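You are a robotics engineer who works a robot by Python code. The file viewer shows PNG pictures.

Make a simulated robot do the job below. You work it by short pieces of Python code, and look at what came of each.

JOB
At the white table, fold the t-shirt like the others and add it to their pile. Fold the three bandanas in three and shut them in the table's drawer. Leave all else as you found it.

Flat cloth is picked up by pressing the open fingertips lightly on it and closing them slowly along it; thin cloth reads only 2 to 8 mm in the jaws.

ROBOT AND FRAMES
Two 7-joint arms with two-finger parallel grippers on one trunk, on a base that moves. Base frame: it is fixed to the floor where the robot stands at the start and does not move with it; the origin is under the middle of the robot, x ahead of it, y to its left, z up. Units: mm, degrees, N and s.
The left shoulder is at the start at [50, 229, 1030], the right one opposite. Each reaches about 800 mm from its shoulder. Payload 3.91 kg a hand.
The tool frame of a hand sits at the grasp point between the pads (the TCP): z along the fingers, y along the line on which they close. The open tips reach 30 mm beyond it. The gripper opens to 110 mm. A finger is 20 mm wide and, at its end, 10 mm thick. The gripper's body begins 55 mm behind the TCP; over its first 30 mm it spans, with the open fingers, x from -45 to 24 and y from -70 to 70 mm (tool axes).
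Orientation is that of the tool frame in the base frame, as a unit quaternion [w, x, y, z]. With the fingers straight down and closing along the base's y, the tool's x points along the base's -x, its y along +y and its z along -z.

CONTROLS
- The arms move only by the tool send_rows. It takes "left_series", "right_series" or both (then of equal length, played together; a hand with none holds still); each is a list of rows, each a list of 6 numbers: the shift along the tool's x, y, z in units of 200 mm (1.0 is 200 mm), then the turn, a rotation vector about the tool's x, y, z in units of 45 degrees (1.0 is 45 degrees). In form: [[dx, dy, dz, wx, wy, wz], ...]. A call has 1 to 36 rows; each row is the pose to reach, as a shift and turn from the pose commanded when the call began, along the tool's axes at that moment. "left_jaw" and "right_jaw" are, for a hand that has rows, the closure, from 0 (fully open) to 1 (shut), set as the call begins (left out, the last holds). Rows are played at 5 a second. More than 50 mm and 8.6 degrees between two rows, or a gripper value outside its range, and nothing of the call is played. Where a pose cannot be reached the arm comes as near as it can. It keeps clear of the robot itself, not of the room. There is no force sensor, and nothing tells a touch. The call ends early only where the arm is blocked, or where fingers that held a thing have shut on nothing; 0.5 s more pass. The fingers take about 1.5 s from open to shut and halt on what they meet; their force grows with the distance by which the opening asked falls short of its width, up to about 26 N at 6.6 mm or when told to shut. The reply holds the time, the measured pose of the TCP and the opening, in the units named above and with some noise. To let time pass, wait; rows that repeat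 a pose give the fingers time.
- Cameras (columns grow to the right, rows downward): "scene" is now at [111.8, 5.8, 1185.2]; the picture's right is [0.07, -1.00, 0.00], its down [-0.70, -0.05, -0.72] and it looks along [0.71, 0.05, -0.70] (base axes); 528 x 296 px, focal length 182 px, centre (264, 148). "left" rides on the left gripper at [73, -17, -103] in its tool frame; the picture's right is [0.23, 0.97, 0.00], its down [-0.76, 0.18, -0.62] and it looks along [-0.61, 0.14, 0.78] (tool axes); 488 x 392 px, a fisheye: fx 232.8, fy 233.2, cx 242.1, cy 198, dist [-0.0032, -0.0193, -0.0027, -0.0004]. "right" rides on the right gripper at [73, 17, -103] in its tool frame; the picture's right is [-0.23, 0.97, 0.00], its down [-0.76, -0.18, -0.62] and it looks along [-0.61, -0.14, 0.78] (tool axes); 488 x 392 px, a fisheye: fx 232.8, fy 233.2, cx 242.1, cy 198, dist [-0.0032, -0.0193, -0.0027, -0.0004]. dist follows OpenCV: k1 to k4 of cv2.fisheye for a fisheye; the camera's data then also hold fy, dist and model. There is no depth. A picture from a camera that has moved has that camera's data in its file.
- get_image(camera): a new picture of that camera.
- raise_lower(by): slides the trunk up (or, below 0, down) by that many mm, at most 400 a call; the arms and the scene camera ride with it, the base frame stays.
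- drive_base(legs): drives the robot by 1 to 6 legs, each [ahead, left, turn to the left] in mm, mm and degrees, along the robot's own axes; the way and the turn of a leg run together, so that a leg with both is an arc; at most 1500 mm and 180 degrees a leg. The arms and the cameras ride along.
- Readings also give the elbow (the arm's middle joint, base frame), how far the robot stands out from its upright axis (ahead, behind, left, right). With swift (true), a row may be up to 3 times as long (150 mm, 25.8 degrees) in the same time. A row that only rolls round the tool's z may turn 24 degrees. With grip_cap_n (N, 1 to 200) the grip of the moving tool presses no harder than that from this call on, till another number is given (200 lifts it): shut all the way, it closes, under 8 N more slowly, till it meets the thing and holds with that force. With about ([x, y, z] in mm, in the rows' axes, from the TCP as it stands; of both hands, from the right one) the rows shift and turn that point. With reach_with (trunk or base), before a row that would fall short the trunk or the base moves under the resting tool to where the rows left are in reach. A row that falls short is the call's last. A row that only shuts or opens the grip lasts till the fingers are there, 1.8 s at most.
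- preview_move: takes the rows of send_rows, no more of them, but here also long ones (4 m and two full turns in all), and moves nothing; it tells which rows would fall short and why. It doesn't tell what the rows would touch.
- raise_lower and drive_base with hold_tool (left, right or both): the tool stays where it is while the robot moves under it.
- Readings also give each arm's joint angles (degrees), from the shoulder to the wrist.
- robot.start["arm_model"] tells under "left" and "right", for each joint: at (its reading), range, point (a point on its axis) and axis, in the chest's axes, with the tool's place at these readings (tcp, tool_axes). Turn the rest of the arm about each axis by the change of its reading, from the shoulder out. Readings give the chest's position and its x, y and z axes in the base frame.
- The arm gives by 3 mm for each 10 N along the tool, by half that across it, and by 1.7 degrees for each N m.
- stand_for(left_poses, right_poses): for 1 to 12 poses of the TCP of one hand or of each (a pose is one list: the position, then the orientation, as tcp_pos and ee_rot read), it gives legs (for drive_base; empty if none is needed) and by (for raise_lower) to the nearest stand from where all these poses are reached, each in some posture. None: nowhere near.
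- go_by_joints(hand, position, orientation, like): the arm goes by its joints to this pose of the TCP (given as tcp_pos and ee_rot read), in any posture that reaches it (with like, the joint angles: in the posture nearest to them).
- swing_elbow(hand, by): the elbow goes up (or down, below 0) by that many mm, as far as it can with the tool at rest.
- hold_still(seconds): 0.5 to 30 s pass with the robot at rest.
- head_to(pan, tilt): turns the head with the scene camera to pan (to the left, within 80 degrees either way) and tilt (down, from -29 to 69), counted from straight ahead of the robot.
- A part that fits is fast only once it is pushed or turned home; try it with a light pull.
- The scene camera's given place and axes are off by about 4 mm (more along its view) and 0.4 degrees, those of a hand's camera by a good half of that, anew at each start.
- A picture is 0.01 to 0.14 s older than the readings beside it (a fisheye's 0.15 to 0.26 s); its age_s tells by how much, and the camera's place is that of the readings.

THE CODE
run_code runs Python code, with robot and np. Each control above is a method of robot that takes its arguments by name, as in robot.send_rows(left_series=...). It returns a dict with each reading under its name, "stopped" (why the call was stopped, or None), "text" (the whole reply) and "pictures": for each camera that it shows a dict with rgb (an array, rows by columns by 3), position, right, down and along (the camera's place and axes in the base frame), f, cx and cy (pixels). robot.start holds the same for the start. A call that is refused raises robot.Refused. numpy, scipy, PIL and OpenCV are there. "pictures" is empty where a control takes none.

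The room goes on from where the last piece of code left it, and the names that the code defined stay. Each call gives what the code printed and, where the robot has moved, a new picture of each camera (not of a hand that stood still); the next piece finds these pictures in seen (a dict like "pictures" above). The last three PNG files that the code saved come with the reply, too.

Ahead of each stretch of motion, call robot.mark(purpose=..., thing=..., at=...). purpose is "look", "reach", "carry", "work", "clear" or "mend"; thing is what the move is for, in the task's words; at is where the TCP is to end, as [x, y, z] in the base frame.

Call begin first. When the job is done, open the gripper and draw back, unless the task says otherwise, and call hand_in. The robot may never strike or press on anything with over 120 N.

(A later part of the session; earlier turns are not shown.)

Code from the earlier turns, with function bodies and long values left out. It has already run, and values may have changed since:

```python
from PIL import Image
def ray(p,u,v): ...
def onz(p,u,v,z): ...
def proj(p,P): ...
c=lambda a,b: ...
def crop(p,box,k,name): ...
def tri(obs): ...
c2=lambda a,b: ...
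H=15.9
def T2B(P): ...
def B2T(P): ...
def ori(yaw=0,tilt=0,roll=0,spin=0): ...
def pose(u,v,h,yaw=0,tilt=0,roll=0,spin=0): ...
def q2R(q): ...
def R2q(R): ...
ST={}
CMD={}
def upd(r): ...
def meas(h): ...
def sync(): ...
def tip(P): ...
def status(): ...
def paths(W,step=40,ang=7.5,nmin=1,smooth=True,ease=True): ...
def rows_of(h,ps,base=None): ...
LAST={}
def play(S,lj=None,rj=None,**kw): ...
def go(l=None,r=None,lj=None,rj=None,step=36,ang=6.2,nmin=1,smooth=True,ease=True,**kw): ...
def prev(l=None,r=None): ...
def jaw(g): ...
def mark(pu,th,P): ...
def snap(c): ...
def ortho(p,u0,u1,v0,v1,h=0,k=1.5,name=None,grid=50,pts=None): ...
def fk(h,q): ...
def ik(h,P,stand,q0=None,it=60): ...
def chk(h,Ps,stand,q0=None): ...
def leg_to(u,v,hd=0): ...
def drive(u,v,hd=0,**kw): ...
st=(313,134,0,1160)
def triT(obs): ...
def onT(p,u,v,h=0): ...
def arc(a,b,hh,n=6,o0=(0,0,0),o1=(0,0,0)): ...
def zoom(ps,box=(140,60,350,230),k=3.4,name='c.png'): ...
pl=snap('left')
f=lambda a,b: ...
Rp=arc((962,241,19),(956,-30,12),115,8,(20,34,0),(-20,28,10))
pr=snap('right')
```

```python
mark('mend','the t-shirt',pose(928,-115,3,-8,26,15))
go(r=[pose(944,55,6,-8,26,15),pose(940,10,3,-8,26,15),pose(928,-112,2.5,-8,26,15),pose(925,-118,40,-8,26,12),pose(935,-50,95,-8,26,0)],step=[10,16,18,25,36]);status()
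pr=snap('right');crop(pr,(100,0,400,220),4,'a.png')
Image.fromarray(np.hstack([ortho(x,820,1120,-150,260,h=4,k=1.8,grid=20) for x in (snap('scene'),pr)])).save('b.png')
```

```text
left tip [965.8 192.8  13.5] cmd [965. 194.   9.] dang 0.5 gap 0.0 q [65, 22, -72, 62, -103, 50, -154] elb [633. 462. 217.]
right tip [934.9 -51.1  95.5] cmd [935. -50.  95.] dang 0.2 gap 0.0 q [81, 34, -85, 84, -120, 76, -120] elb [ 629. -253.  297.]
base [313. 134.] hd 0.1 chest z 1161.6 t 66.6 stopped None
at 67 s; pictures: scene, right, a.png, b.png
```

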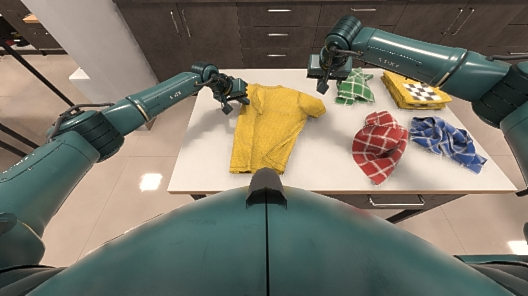

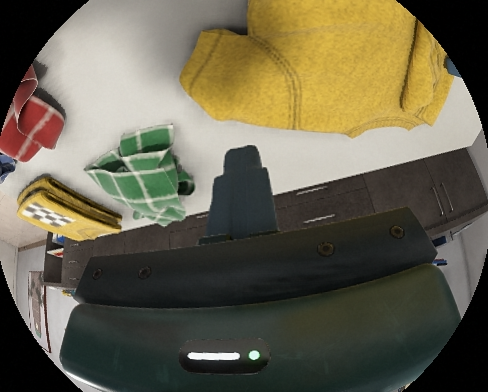

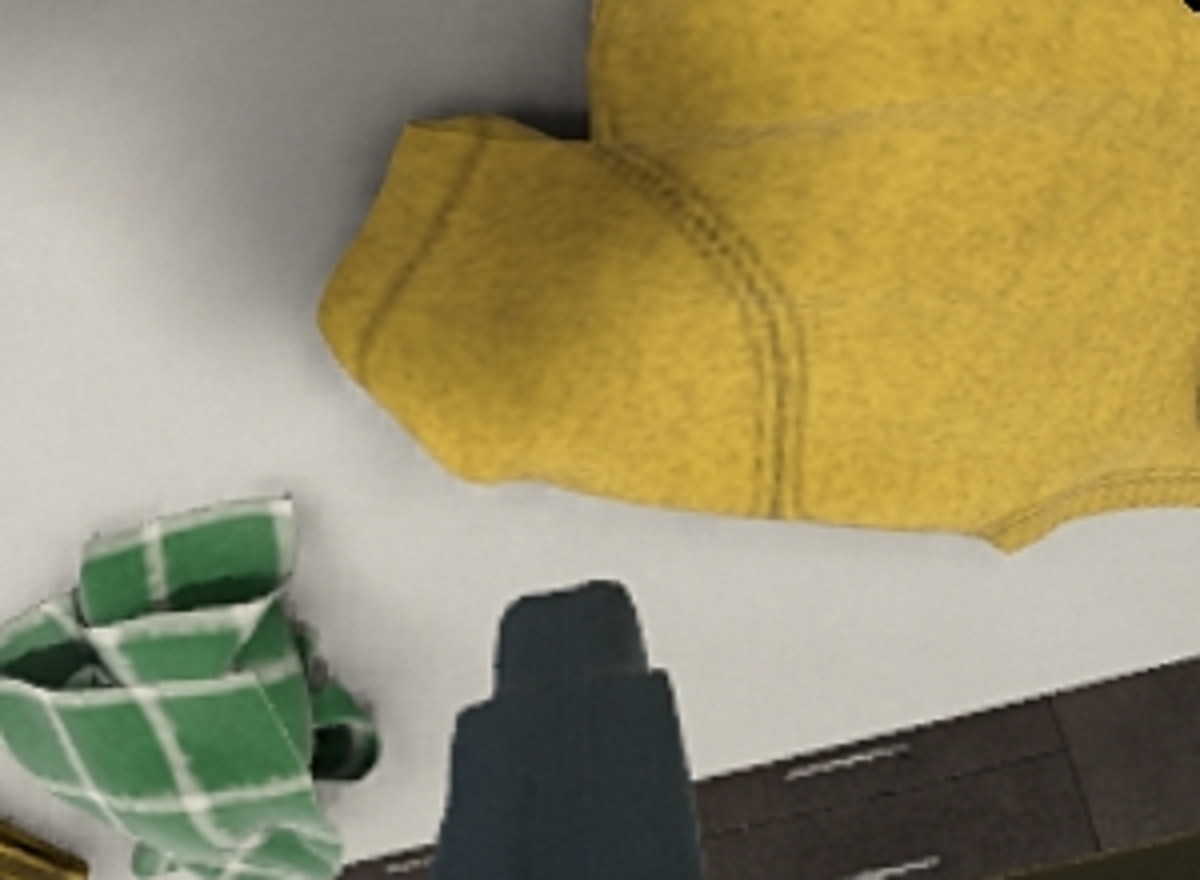

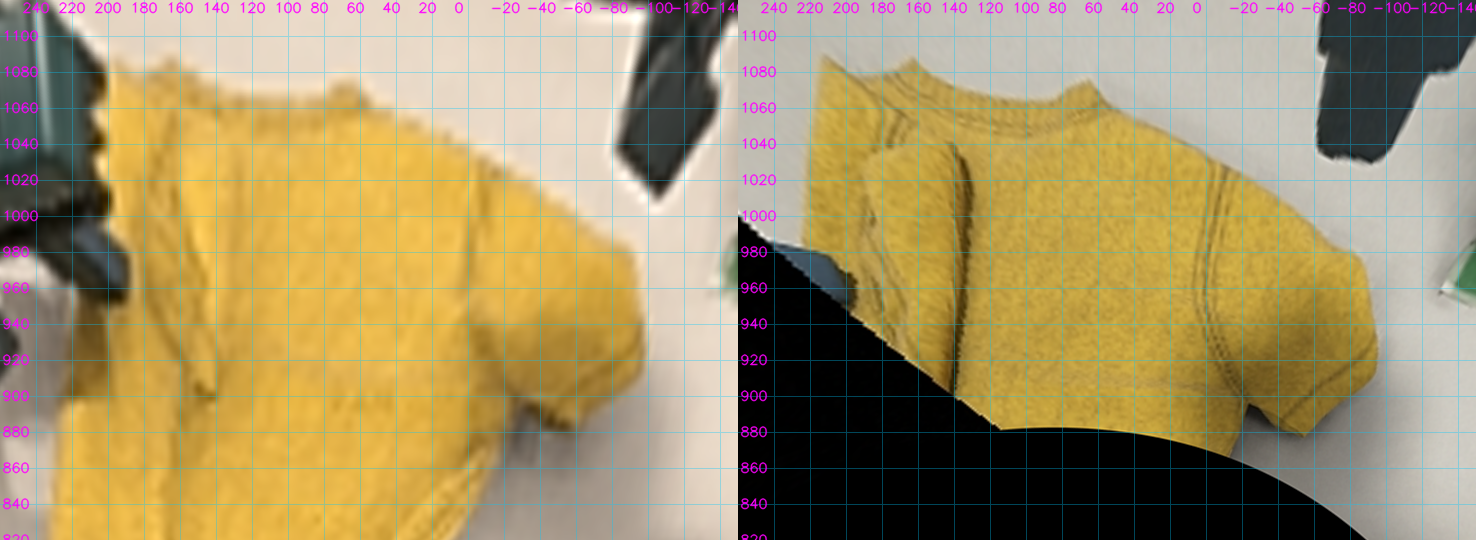

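```python
chk('left',[pose(965,197,11,0,25,-42)],st);chk('right',[pose(988,170,9,-6,27,35),pose(975,55,8,-6,27,25)],st)
mark('mend','the t-shirt',pose(975,55,8,-6,27,25))
go(l=[pose(965,196,11,0,25,-38),pose(965,197,11,0,25,-42),pose(965,197,11,0,25,-42)],r=[pose(975,120,65,-6,27,28),pose(988,169,40,-6,27,35),pose(988,169,12,-6,27,35)],step=[36,25,12]);status()
zoom([snap('left'),snap('right')],box=(100,0,380,220),k=2.6)
```

```text
left [965. 197.  11.] err 17 [62, 25, -70, 59, -85, 45, -169] elb [613. 469. 185.] wr [885. 342. 163.]
right [988. 170.   9.] err 0 [67, 7, -75, 47, -101, 41, -151] elb [ 649. -116.  217.] wr [893.  53. 170.]
right [975.  55.   8.] err 0 [68, 24, -79, 64, -109, 46, -140] elb [ 635. -203.  231.] wr [875. -28. 186.]
!! t: 68.6
left_tcp_pos: [860.8, 467.0, 860.8]
left_ee_rot: [0.251, -0.055, 0.919, -0.299]
left_finger_gap: 0.0
left_joint angles: [60.5, 22.6, -64.2, 56.8, -88.5, 49.3, -172.7]
left_elbow: [473.1, 618.0, 1024.9]
left hand out of reach, approached as far as the arm can: row 7 (row 7: joint 7 at its end (1 is at the shoulder); short by 2.0 mm and 3.0 degrees)
right_tcp_pos: [895.8, 413.3, 884.4]
right_ee_rot: [0.197, -0.15, 0.917, 0.312]
right_finger_gap: 0.0
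right_joint angles: [68.4, 9.3, -74.3, 51.5, -103.1, 43.5, -147.5]
right_elbow: [662.9, 57.0, 1053.0]
left joints allow a turn about the tool's z of: [0.0, -340.0]
right joints allow a turn about the tool's z of: [340.0, -20.0]
trunk travel left (down, up): [-381.0, 122.0]
robot x, y, heading: [264.8, 214.6, 16.0]
stands out: [680.0, 300.0, 400.0, 330.0]
chest position: [264.8, 214.3, 1161.6]
chest axes: [[0.9622, 0.2724, 0.0009], [-0.2724, 0.9622, 0.0003], [-0.0008, -0.0005, 1.0]]
head pan, tilt: [-0.1, 55.0]
left tip [965.8 194.2  15.9] cmd [965. 197.  11.] dang 2.4 gap 0.0 q [60, 23, -64, 57, -88, 49, -173] elb [624. 465. 201.]
right tip [987.7 168.1  38.6] cmd [988. 169.  12.] dang 0.2 gap 0.0 q [68, 9, -74, 52, -103, 44, -148] elb [ 653. -127.  229.]
base [313. 134.] hd 0.1 chest z 1161.6 t 68.6 stopped None
at 69 s; pictures: scene, right, left, c.png
```

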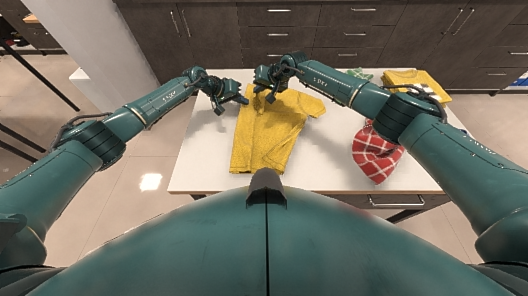

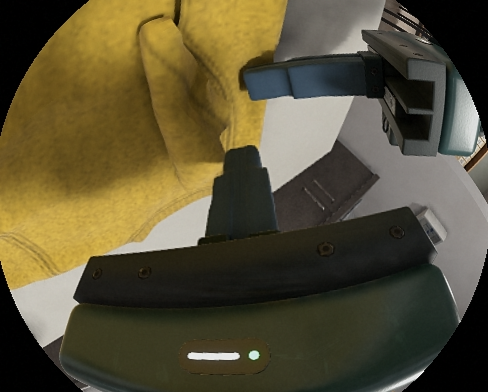

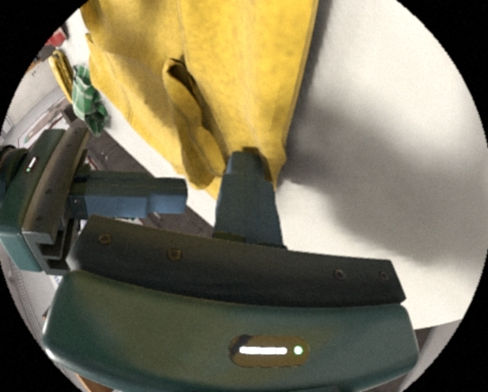

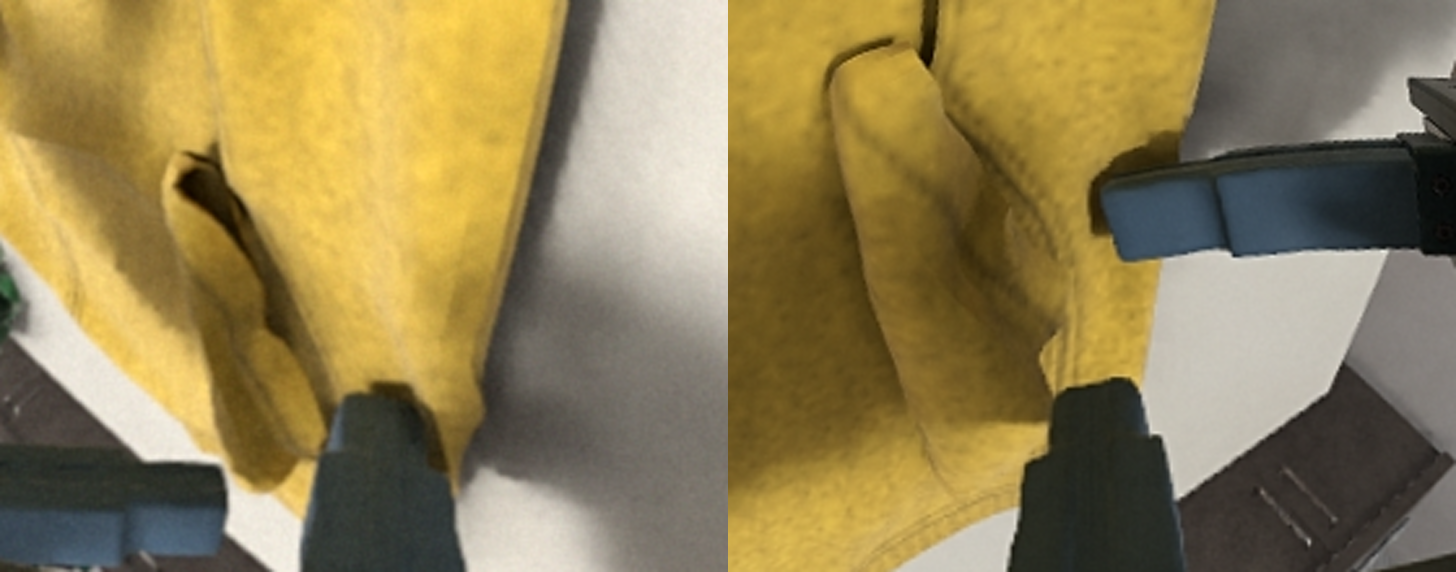

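```python
CMD['right']=pose(988,169,39.5,-6,27,35)
def stand_now():
    b=ST['robot x, y, heading'];t=B2T([b[0],b[1],0]);return (t[0],t[1],b[2]-H,ST['chest position'][2])
class Short(Exception):pass
def go(l=None,r=None,lj=None,rj=None,step=36,ang=6.2,nmin=1,smooth=True,ease=True,check=True,**kw):
    W={}
    if l is not None: W['left']=l if isinstance(l,list) else [l]
    if r is not None: W['right']=r if isinstance(r,list) else [r]
    S=paths(W,step,ang,nmin,smooth,ease)
    if check:
        n=len(next(iter(S.values())));idx=np.unique(np.linspace(0,n-1,min(n,36)).round().astype(int))
        t=robot.preview_move(**{h+'_series':rows_of(h,[S[h][i] for i in idx]) for h in S});LAST['pv']=t
        if 'short' in t['text'] or 'out of reach' in t['text']:
            raise Short(t['text'])
    return play(S,lj,rj,**kw)
t=prev(r=[pose(985,171,11,-6,27,35),pose(975,55,8,-6,27,25)]);print({k:v for k,v in t.items() if k!='text'})
t=prev(r=[pose(1285,171,11,-6,27,35)]);print({k:v for k,v in t.items() if k!='text'})
```

```text
every row is in reach
{'stopped': None, 'every row is in reach': '', 'pictures': {}}
right hand would fall short: row 1 (row 1: joint 7 at its end (1 is at the shoulder); short by 255.0 mm and 0.0 degrees; no clear posture reaches the last pose from here; it does with the base 300.0 mm ahead and 0.0 to the left and the trunk moved by -150.0; with reach_with the robot looks for a place from which the rows are in reach)
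{'stopped': None, 'right hand would fall short': 'row 1 (row 1: joint 7 at its end (1 is at the shoulder); short by 255.0 mm and 0.0 degrees; no clear posture reaches the last pose from here; it does with the base 300.0 mm ahead and 0.0 to the left and the trunk moved by -150.0; with reach_with the robot looks for a place from which the rows are in reach)', 'pictures': {}}
at 69 s; pictures: scene
```

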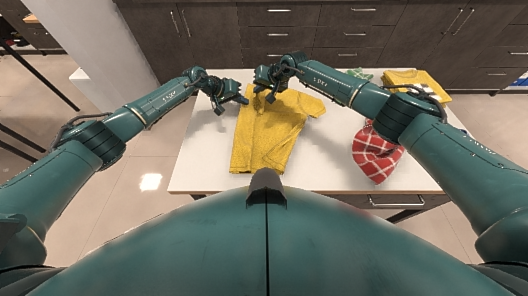

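```python
go(r=[pose(985,172,10,-6,27,35),pose(982,140,8.5,-6,27,33),pose(975,50,8,-6,27,27),pose(970,40,45,-6,27,20),pose(945,10,95,-8,26,0)],step=[12,12,18,25,36]);status()
pr=snap('right');crop(pr,(150,0,450,220),4,'a.png')
Image.fromarray(np.hstack([ortho(x,820,1120,-150,260,h=4,k=1.8,grid=20) for x in (snap('scene'),pr)])).save('b.png')
```

```text
left tip [965.8 194.2  16. ] cmd [965. 197.  11.] dang 2.5 gap 0.0 q [60, 23, -64, 57, -88, 49, -173] elb [624. 465. 201.]
right tip [945.1   9.   93.6] cmd [945.  10.  95.] dang 0.1 gap 0.0 q [82, 24, -86, 77, -121, 77, -116] elb [ 652. -203.  298.]
base [313. 134.] hd 0.1 chest z 1161.6 t 72.5 stopped None
at 73 s; pictures: scene, right, a.png, b.png
```

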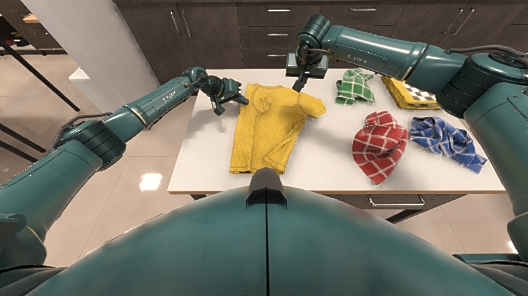

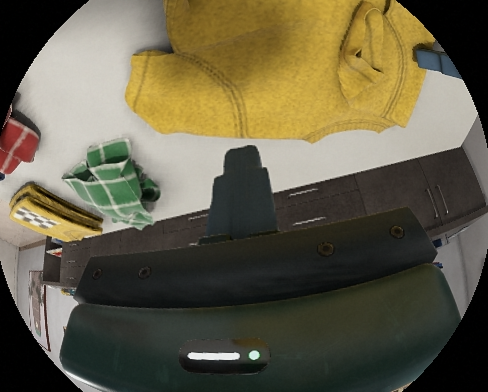

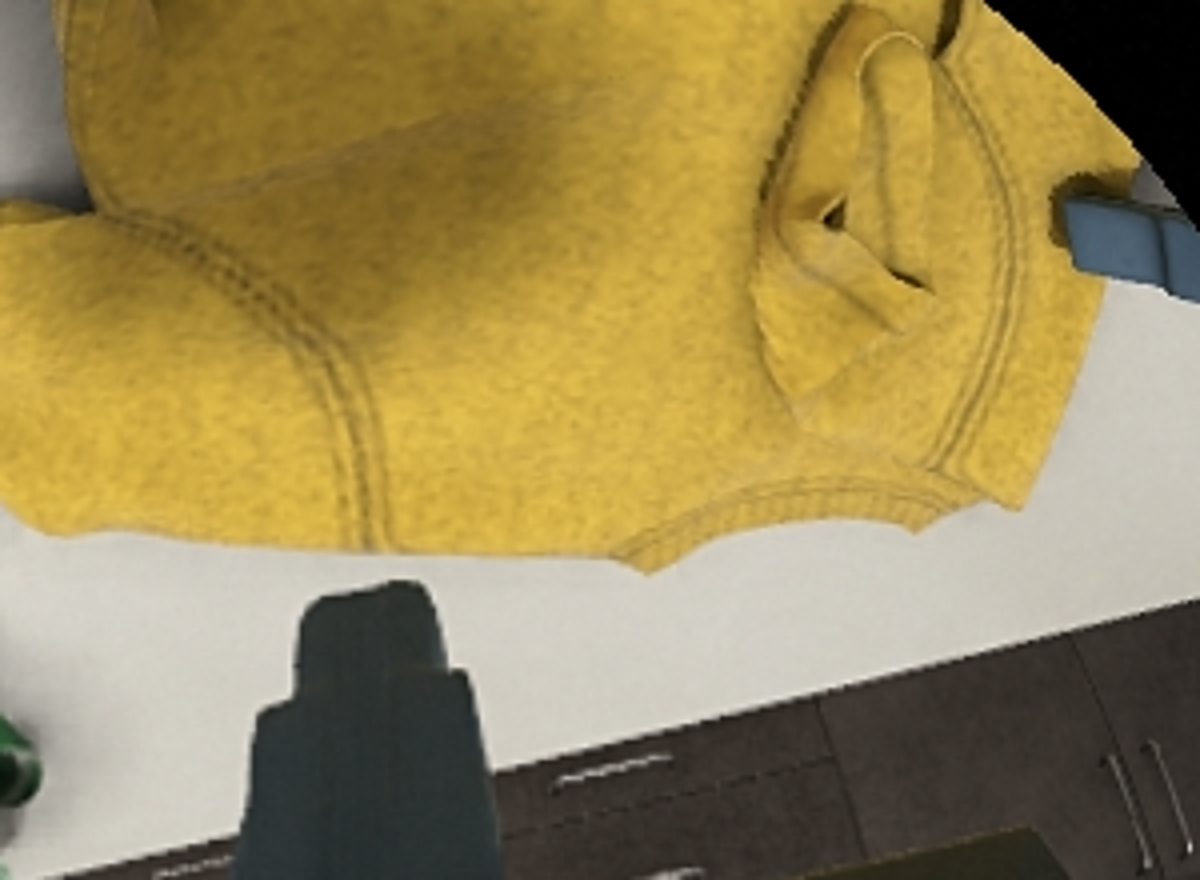

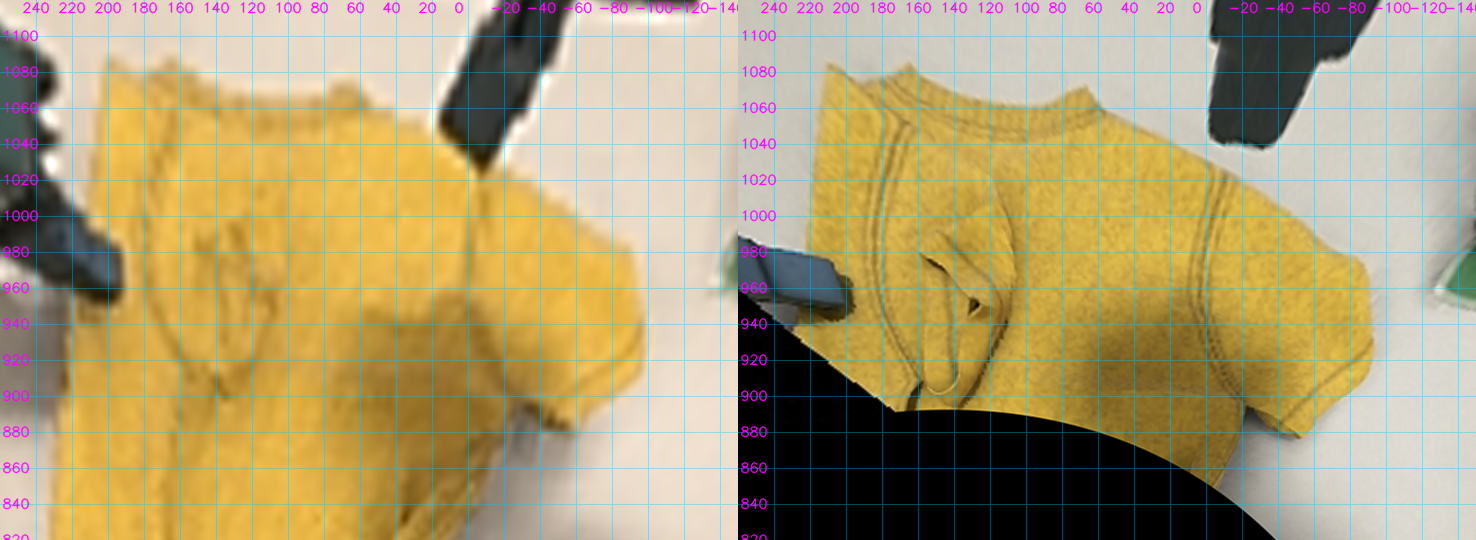

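```python
go(r=[pose(955,125,60,-6,27,28),pose(958,171,36,-6,27,34),pose(958,172,7,-6,27,34),pose(956,150,5,-6,27,28),pose(952,115,4,-6,27,15),pose(947,45,4,-6,27,10),pose(945,35,45,-6,27,8),pose(945,0,95,-8,26,0)],step=[36,25,14,12,14,18,25,36]);status()
pr=snap('right');crop(pr,(150,0,450,220),4,'a.png')
Image.fromarray(np.hstack([ortho(x,820,1120,-150,260,h=4,k=1.8,grid=20) for x in (snap('scene'),pr)])).save('b.png')
```

```text
left tip [965.7 194.1  15.9] cmd [965. 197.  11.] dang 2.4 gap 0.0 q [60, 23, -64, 57, -88, 49, -173] elb [624. 465. 200.]
right tip [944.5  -0.6  93.4] cmd [945.  -0.  95.] dang 0.1 gap 0.0 q [81, 26, -85, 78, -121, 77, -117] elb [ 649. -212.  295.]
base [313. 134.] hd 0.1 chest z 1160.6 t 77.0 stopped None
at 77 s; pictures: scene, right, a.png, b.png
```

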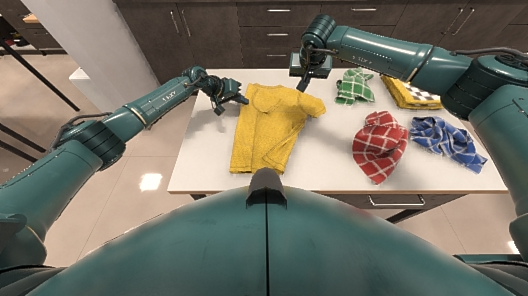

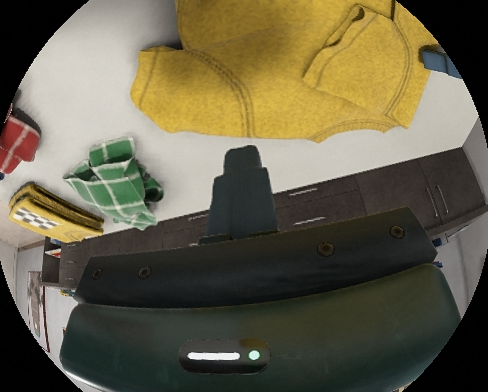

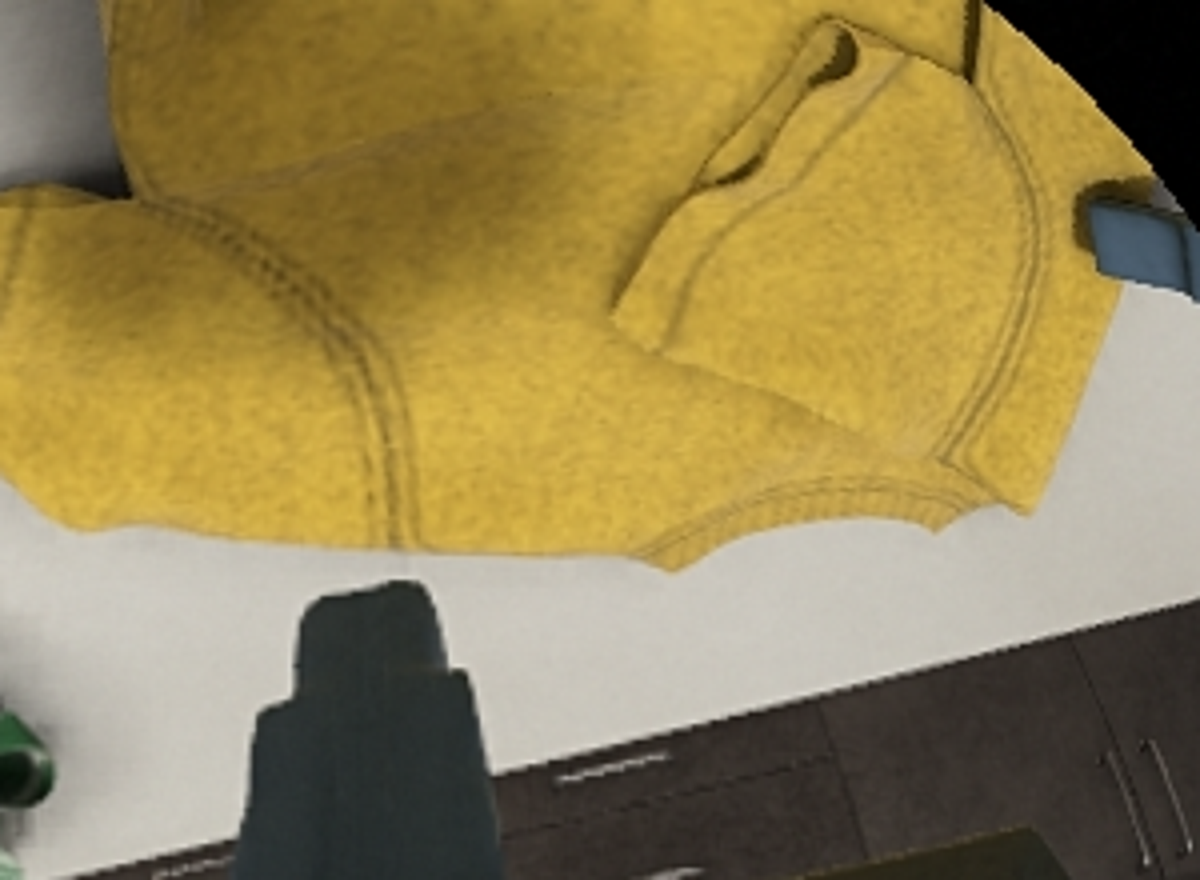

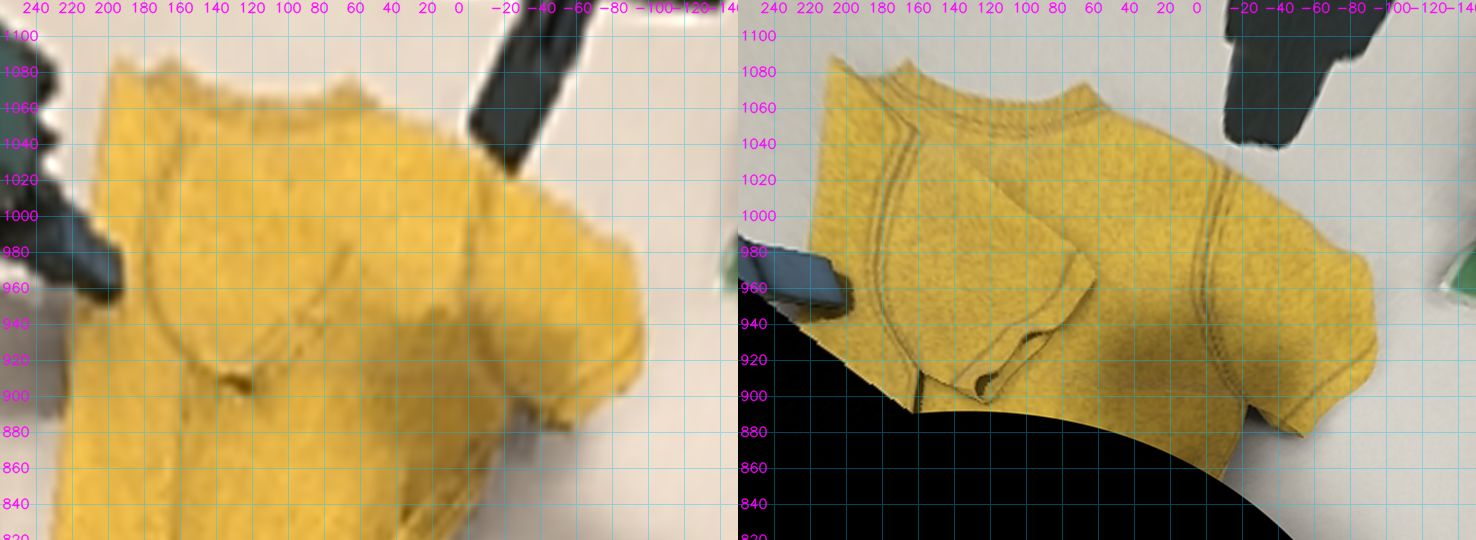

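```python
CMD['left']=(meas('left')[0]-[0,0,4],meas('left')[1])
mark('mend','the t-shirt',pose(968,226,10,0,25,-30))
go(l=[pose(968,226,10,0,25,-30),pose(968,228,35,0,25,-26),pose(930,330,100,0,22,0)],r=[pose(942,-20,80,-10,26),pose(938,-35,60,-14,26),pose(932,-48,40,-18,26)],rj=jaw(29),step=[12,18,36]);status()
pr=snap('right')
Image.fromarray(np.hstack([ortho(snap('scene'),620,1120,-150,280,h=4,k=1.6,grid=20),ortho(pr,620,1120,-150,280,h=-2,k=1.6,grid=20)])).save('b.png')
```

```text
left tip [929.5 330.4  99.2] cmd [930. 330. 100.] dang 0.8 gap 0.0 q [80, 36, -80, 82, -115, 78, -133] elb [624. 527. 294.]
right tip [932.4 -48.3  39.1] cmd [932. -48.  40.] dang 0.3 gap 29.0 q [76, 30, -87, 80, -126, 75, -108] elb [ 634. -234.  272.]
base [313. 134.] hd 0.1 chest z 1160.8 t 79.8 stopped None
at 80 s; pictures: scene, right, left, b.png
```

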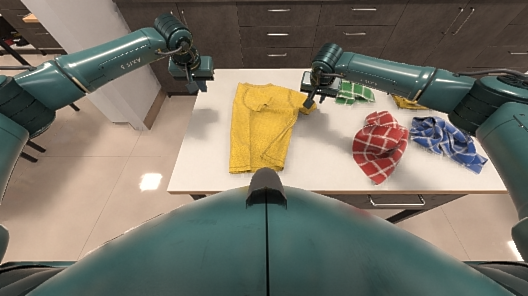

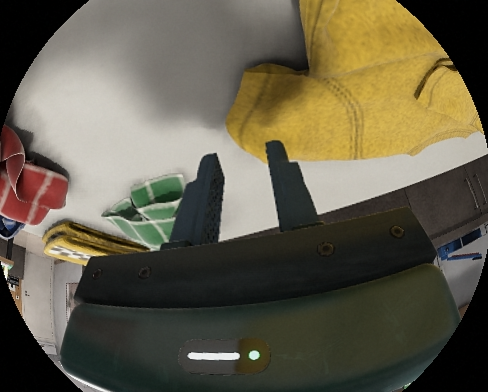

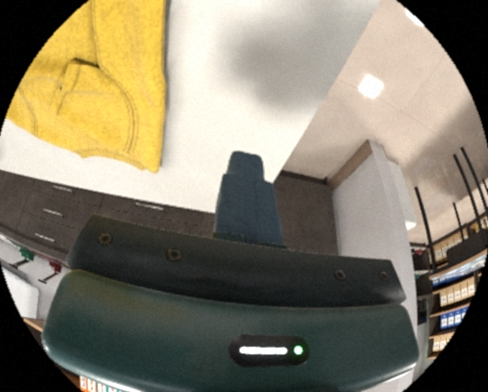

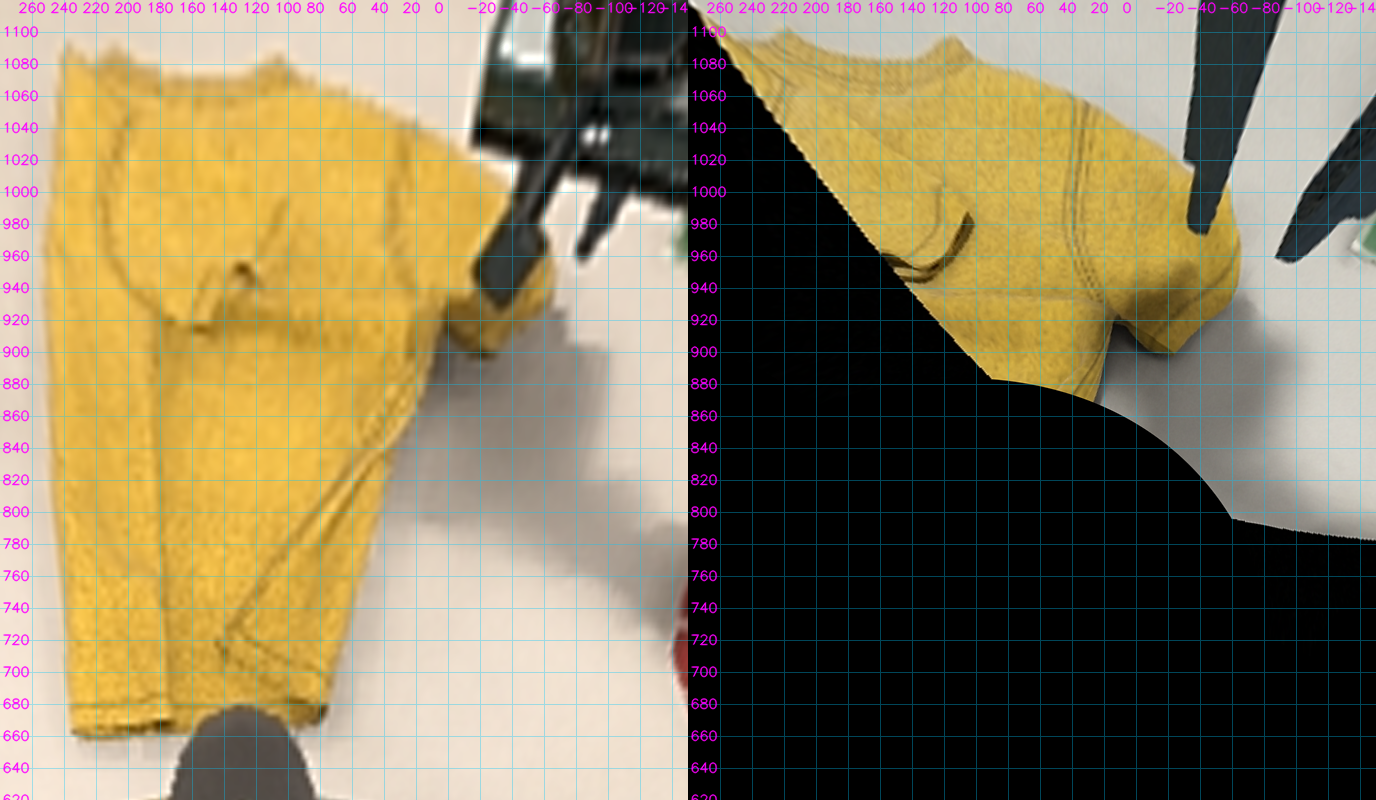

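```python
mark('reach','the t-shirt',pose(952,-41,-2,-18,26))
go(r=[pose(952,-41,20,-18,26),pose(952,-41,-2.5,-18,26)],step=[20,10]);status()
p_a=snap('right')
go(r=CMD['right'],rj=1,nmin=2,grip_cap_n=7);status()
pr=snap('right');zoom([p_a,pr])
ortho(snap('scene'),620,1120,-150,280,h=4,k=2,grid=20,name='b.png')
```

```text
left tip [928.9 330.6  99.9] cmd [930. 330. 100.] dang 0.7 gap 0.0 q [80, 36, -80, 82, -115, 78, -133] elb [624. 527. 294.]
right tip [952.1 -41.7   0. ] cmd [952.  -41.   -2.5] dang 0.3 gap 28.8 q [73, 25, -88, 70, -127, 69, -110] elb [ 641. -210.  255.]
base [313. 134.] hd 0.1 chest z 1161.0 t 80.9 stopped None
left tip [929.  330.6  99.6] cmd [930. 330. 100.] dang 0.8 gap 0.0 q [80, 36, -80, 82, -115, 78, -133] elb [624. 527. 294.]
right tip [952.8 -40.5   0.4] cmd [952.  -41.   -2.5] dang 0.3 gap 2.2 q [73, 25, -88, 70, -127, 69, -110] elb [ 642. -209.  255.]
base [313. 134.] hd 0.1 chest z 1160.8 t 83.5 stopped None
at 84 s; pictures: scene, right, c.png, b.png
```

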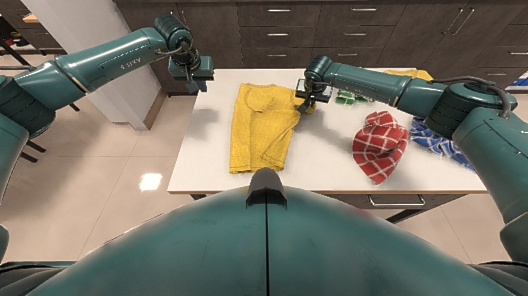

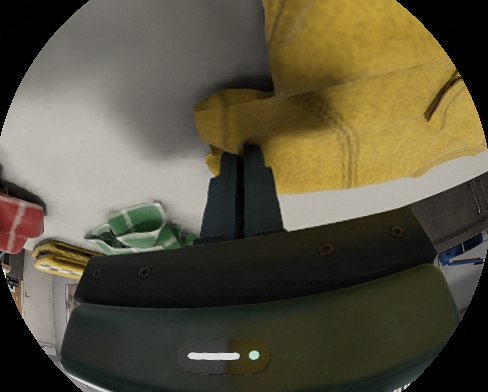

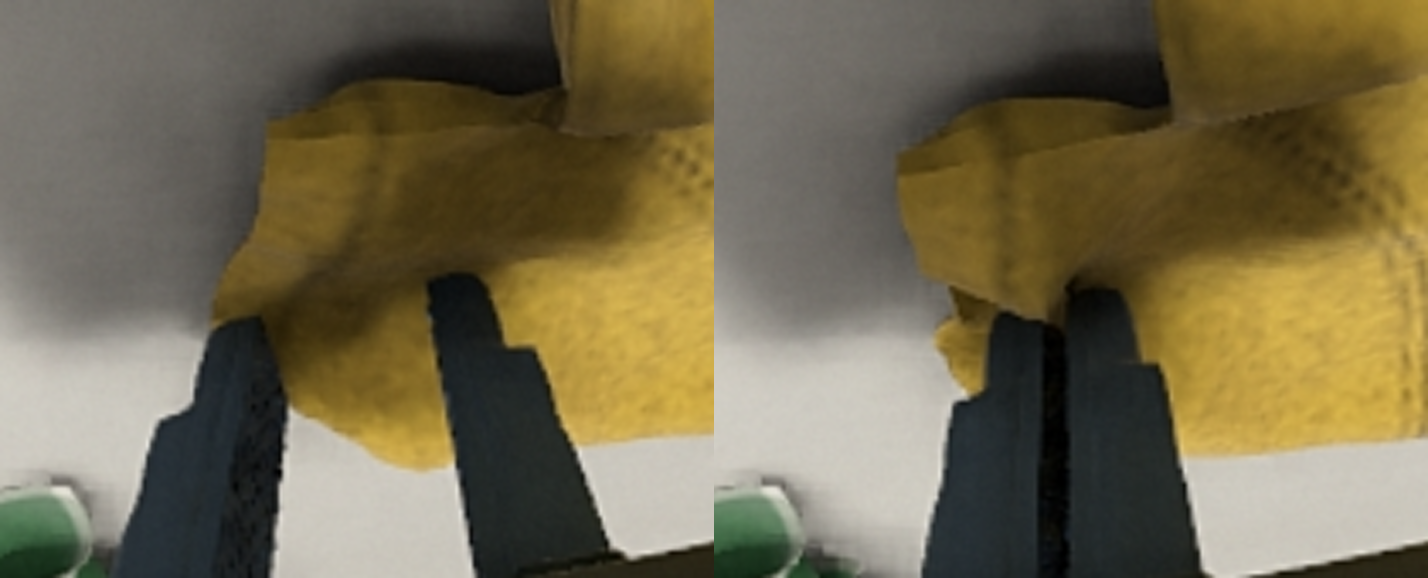

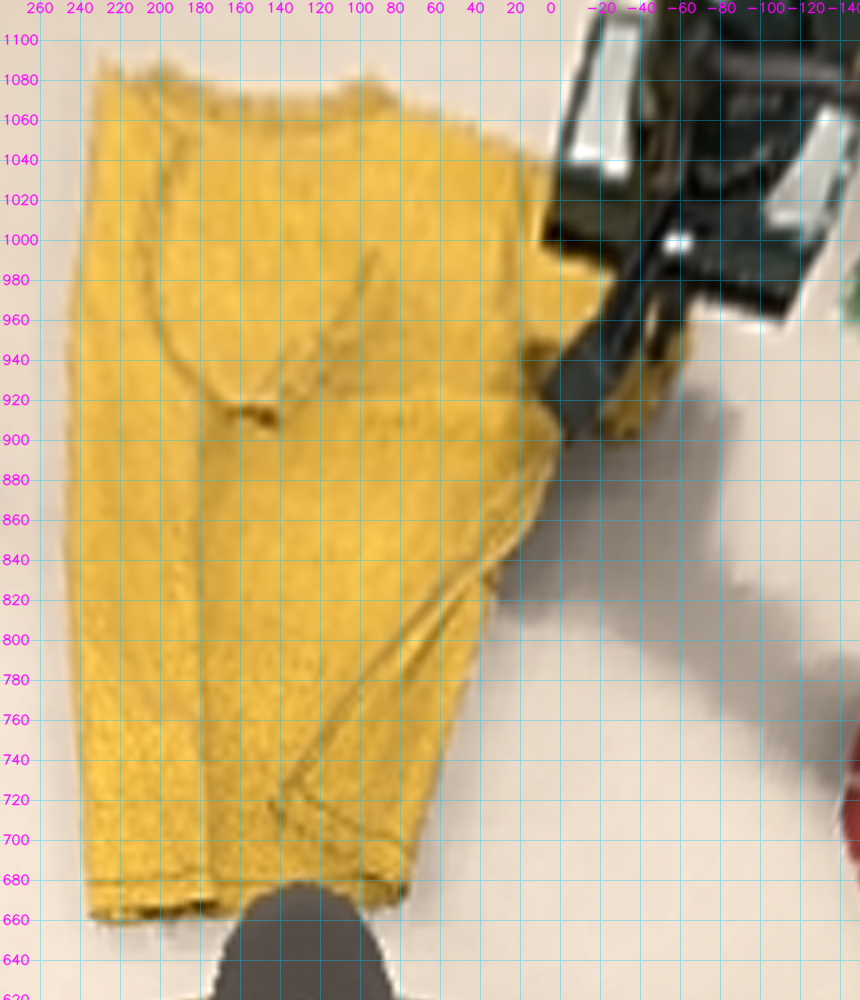

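```python
Rp=arc((952,-41,0),(976,164,17),88,7,(-18,26,0),(8,36,-14))
chk('right',Rp[-1:],stand_now())
mark('work','the t-shirt',Rp[-1])
go(r=Rp,rj=1,step=24,grip_cap_n=20);status()
pr=snap('right');crop(pr,(60,0,360,220),4,'a.png')
ortho(snap('scene'),620,1120,-20,280,h=4,k=2,grid=20,name='b.png')
```

```text
right [976. 164.  17.] err 0 [75, -9, -96, 43, -137, 67, -117] elb [656. -25. 258.] wr [844. 199. 190.]
left tip [929.6 330.7  98.9] cmd [930. 330. 100.] dang 0.8 gap 0.0 q [80, 36, -80, 82, -115, 78, -133] elb [624. 527. 294.]
right tip [975.8 163.9  15.5] cmd [976. 164.  17.] dang 0.3 gap 1.8 q [76, -10, -98, 42, -134, 66, -117] elb [657. -24. 261.]
base [313. 134.] hd 0.1 chest z 1160.8 t 86.6 stopped None
at 87 s; pictures: scene, right, a.png, b.png
```

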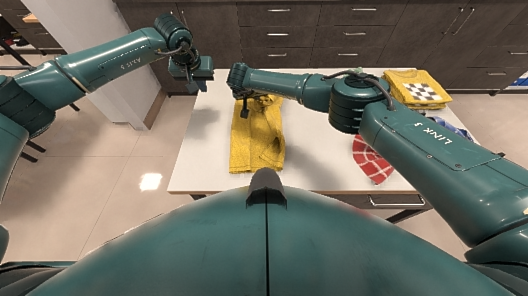

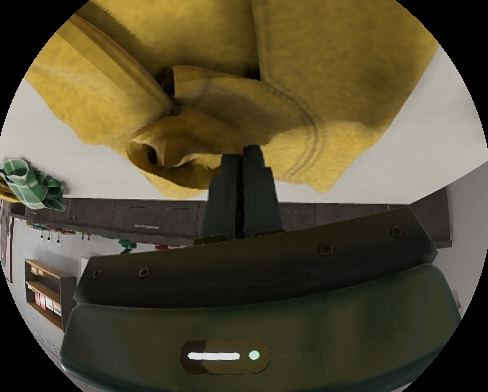

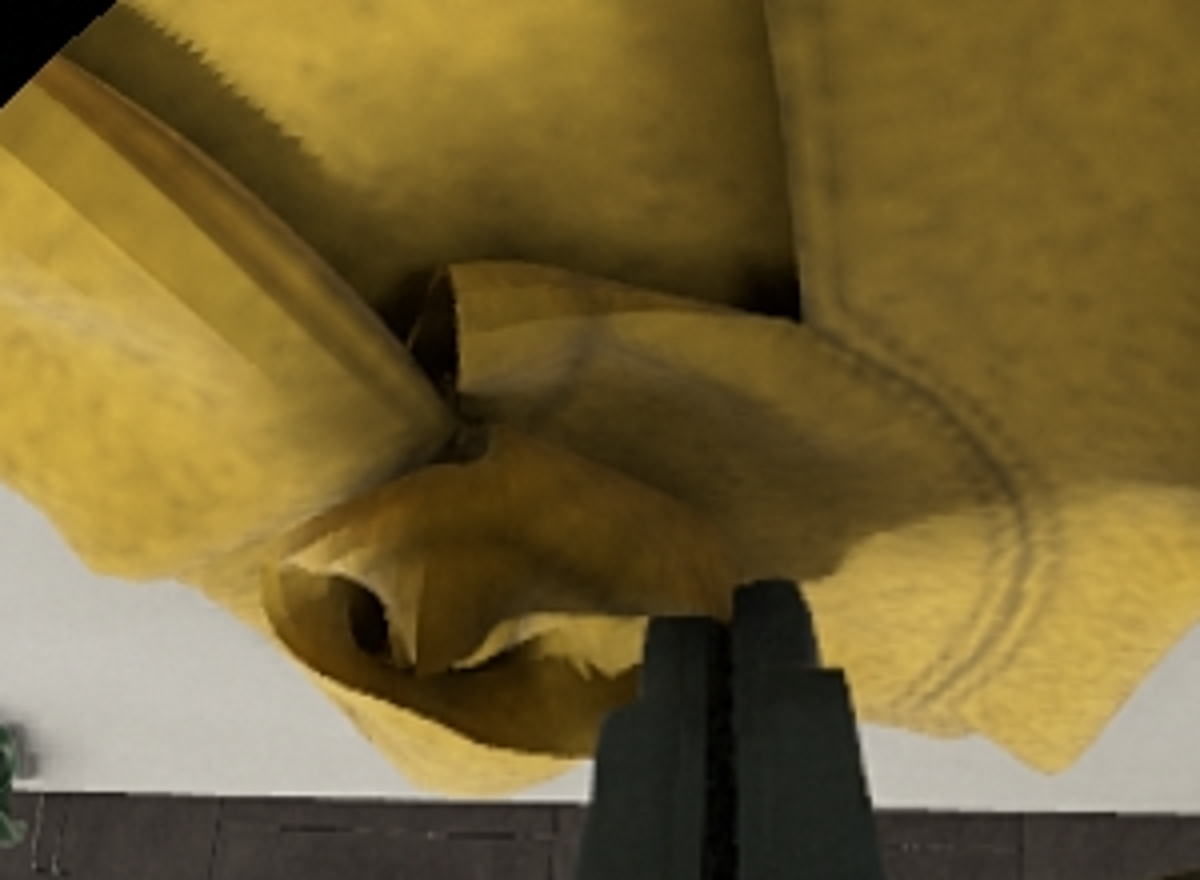

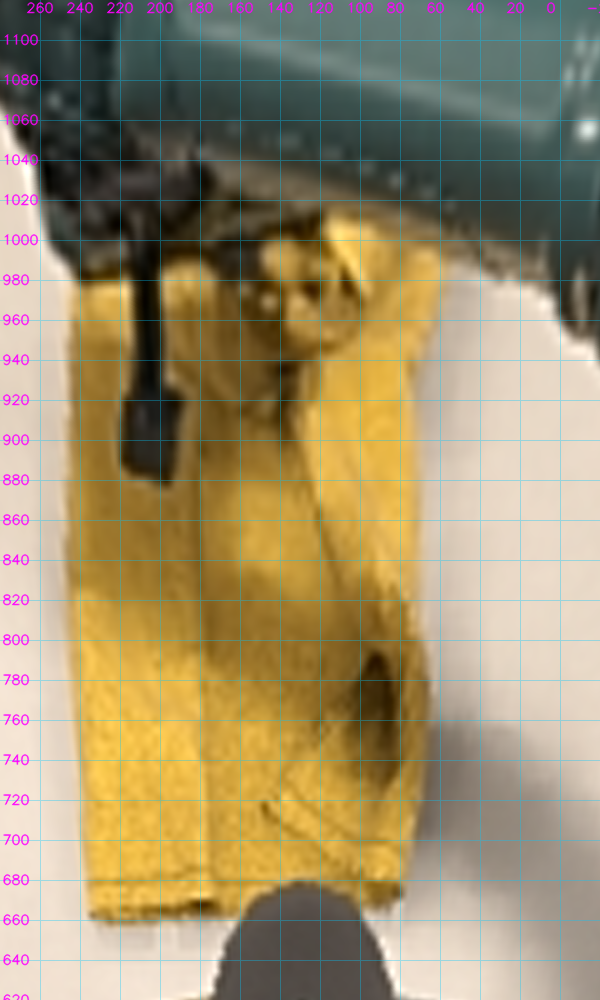

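```python
mark('mend','the t-shirt',pose(715,135,10,0,12))
go(l=[pose(780,240,100,0,15),pose(700,135,60,0,12)],lj=jaw(32));status()
pl=snap('left');crop(pl,(60,0,360,240),4,'a.png')
Image.fromarray(np.hstack([ortho(x,620,960,20,280,h=8,k=2.5,grid=20) for x in (pl,seen['scene'])])).save('b.png')
```

```text
Traceback (most recent call last):
  File "code43", line 3, in <module>
    go(l=[pose(780,240,100,0,15),pose(700,135,60,0,12)],lj=jaw(32));status()
    ~~^^^^^^^^^^^^^^^^^^^^^^^^^^^^^^^^^^^^^^^^^^^^^^^^^^^^^^^^^^^^^
  File "code37", line 15, in go
    raise Short(t['text'])
Short: left hand would fall short: row 4, 5, 6, 7, 8, 9 (row 4: the arm would meet the other arm; short by 43.0 mm and 2.0 degrees; another posture of the arm reaches the last pose; with reach_with the robot looks for a place from which the rows are in reach)
at 87 s; pictures: scene
```

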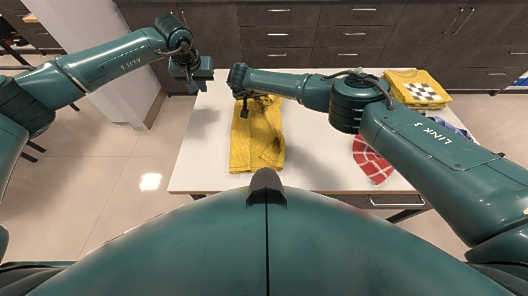

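```python
go(l=[pose(760,330,90,0,20,-5),pose(705,220,70,0,22,-12),pose(700,135,58,0,22,-12)],lj=jaw(32));status()
pl=snap('left');crop(pl,(60,0,360,240),4,'a.png')
Image.fromarray(np.hstack([ortho(x,620,960,20,280,h=8,k=2.5,grid=20) for x in (pl,seen['scene'])])).save('b.png')
S7=dict(seen)
```

```text
left tip [700.3 135.6  56.5] cmd [700. 135.  58.] dang 0.9 gap 32.0 q [68, 26, -86, 123, -132, 87, -87] elb [633. 478. 232.]
right tip [975.8 163.8  15.6] cmd [976. 164.  17.] dang 0.3 gap 1.8 q [76, -10, -98, 42, -134, 66, -117] elb [657. -24. 262.]
base [313. 134.] hd 0.1 chest z 1161.3 t 89.8 stopped None
at 90 s; pictures: scene, left, a.png, b.png
```

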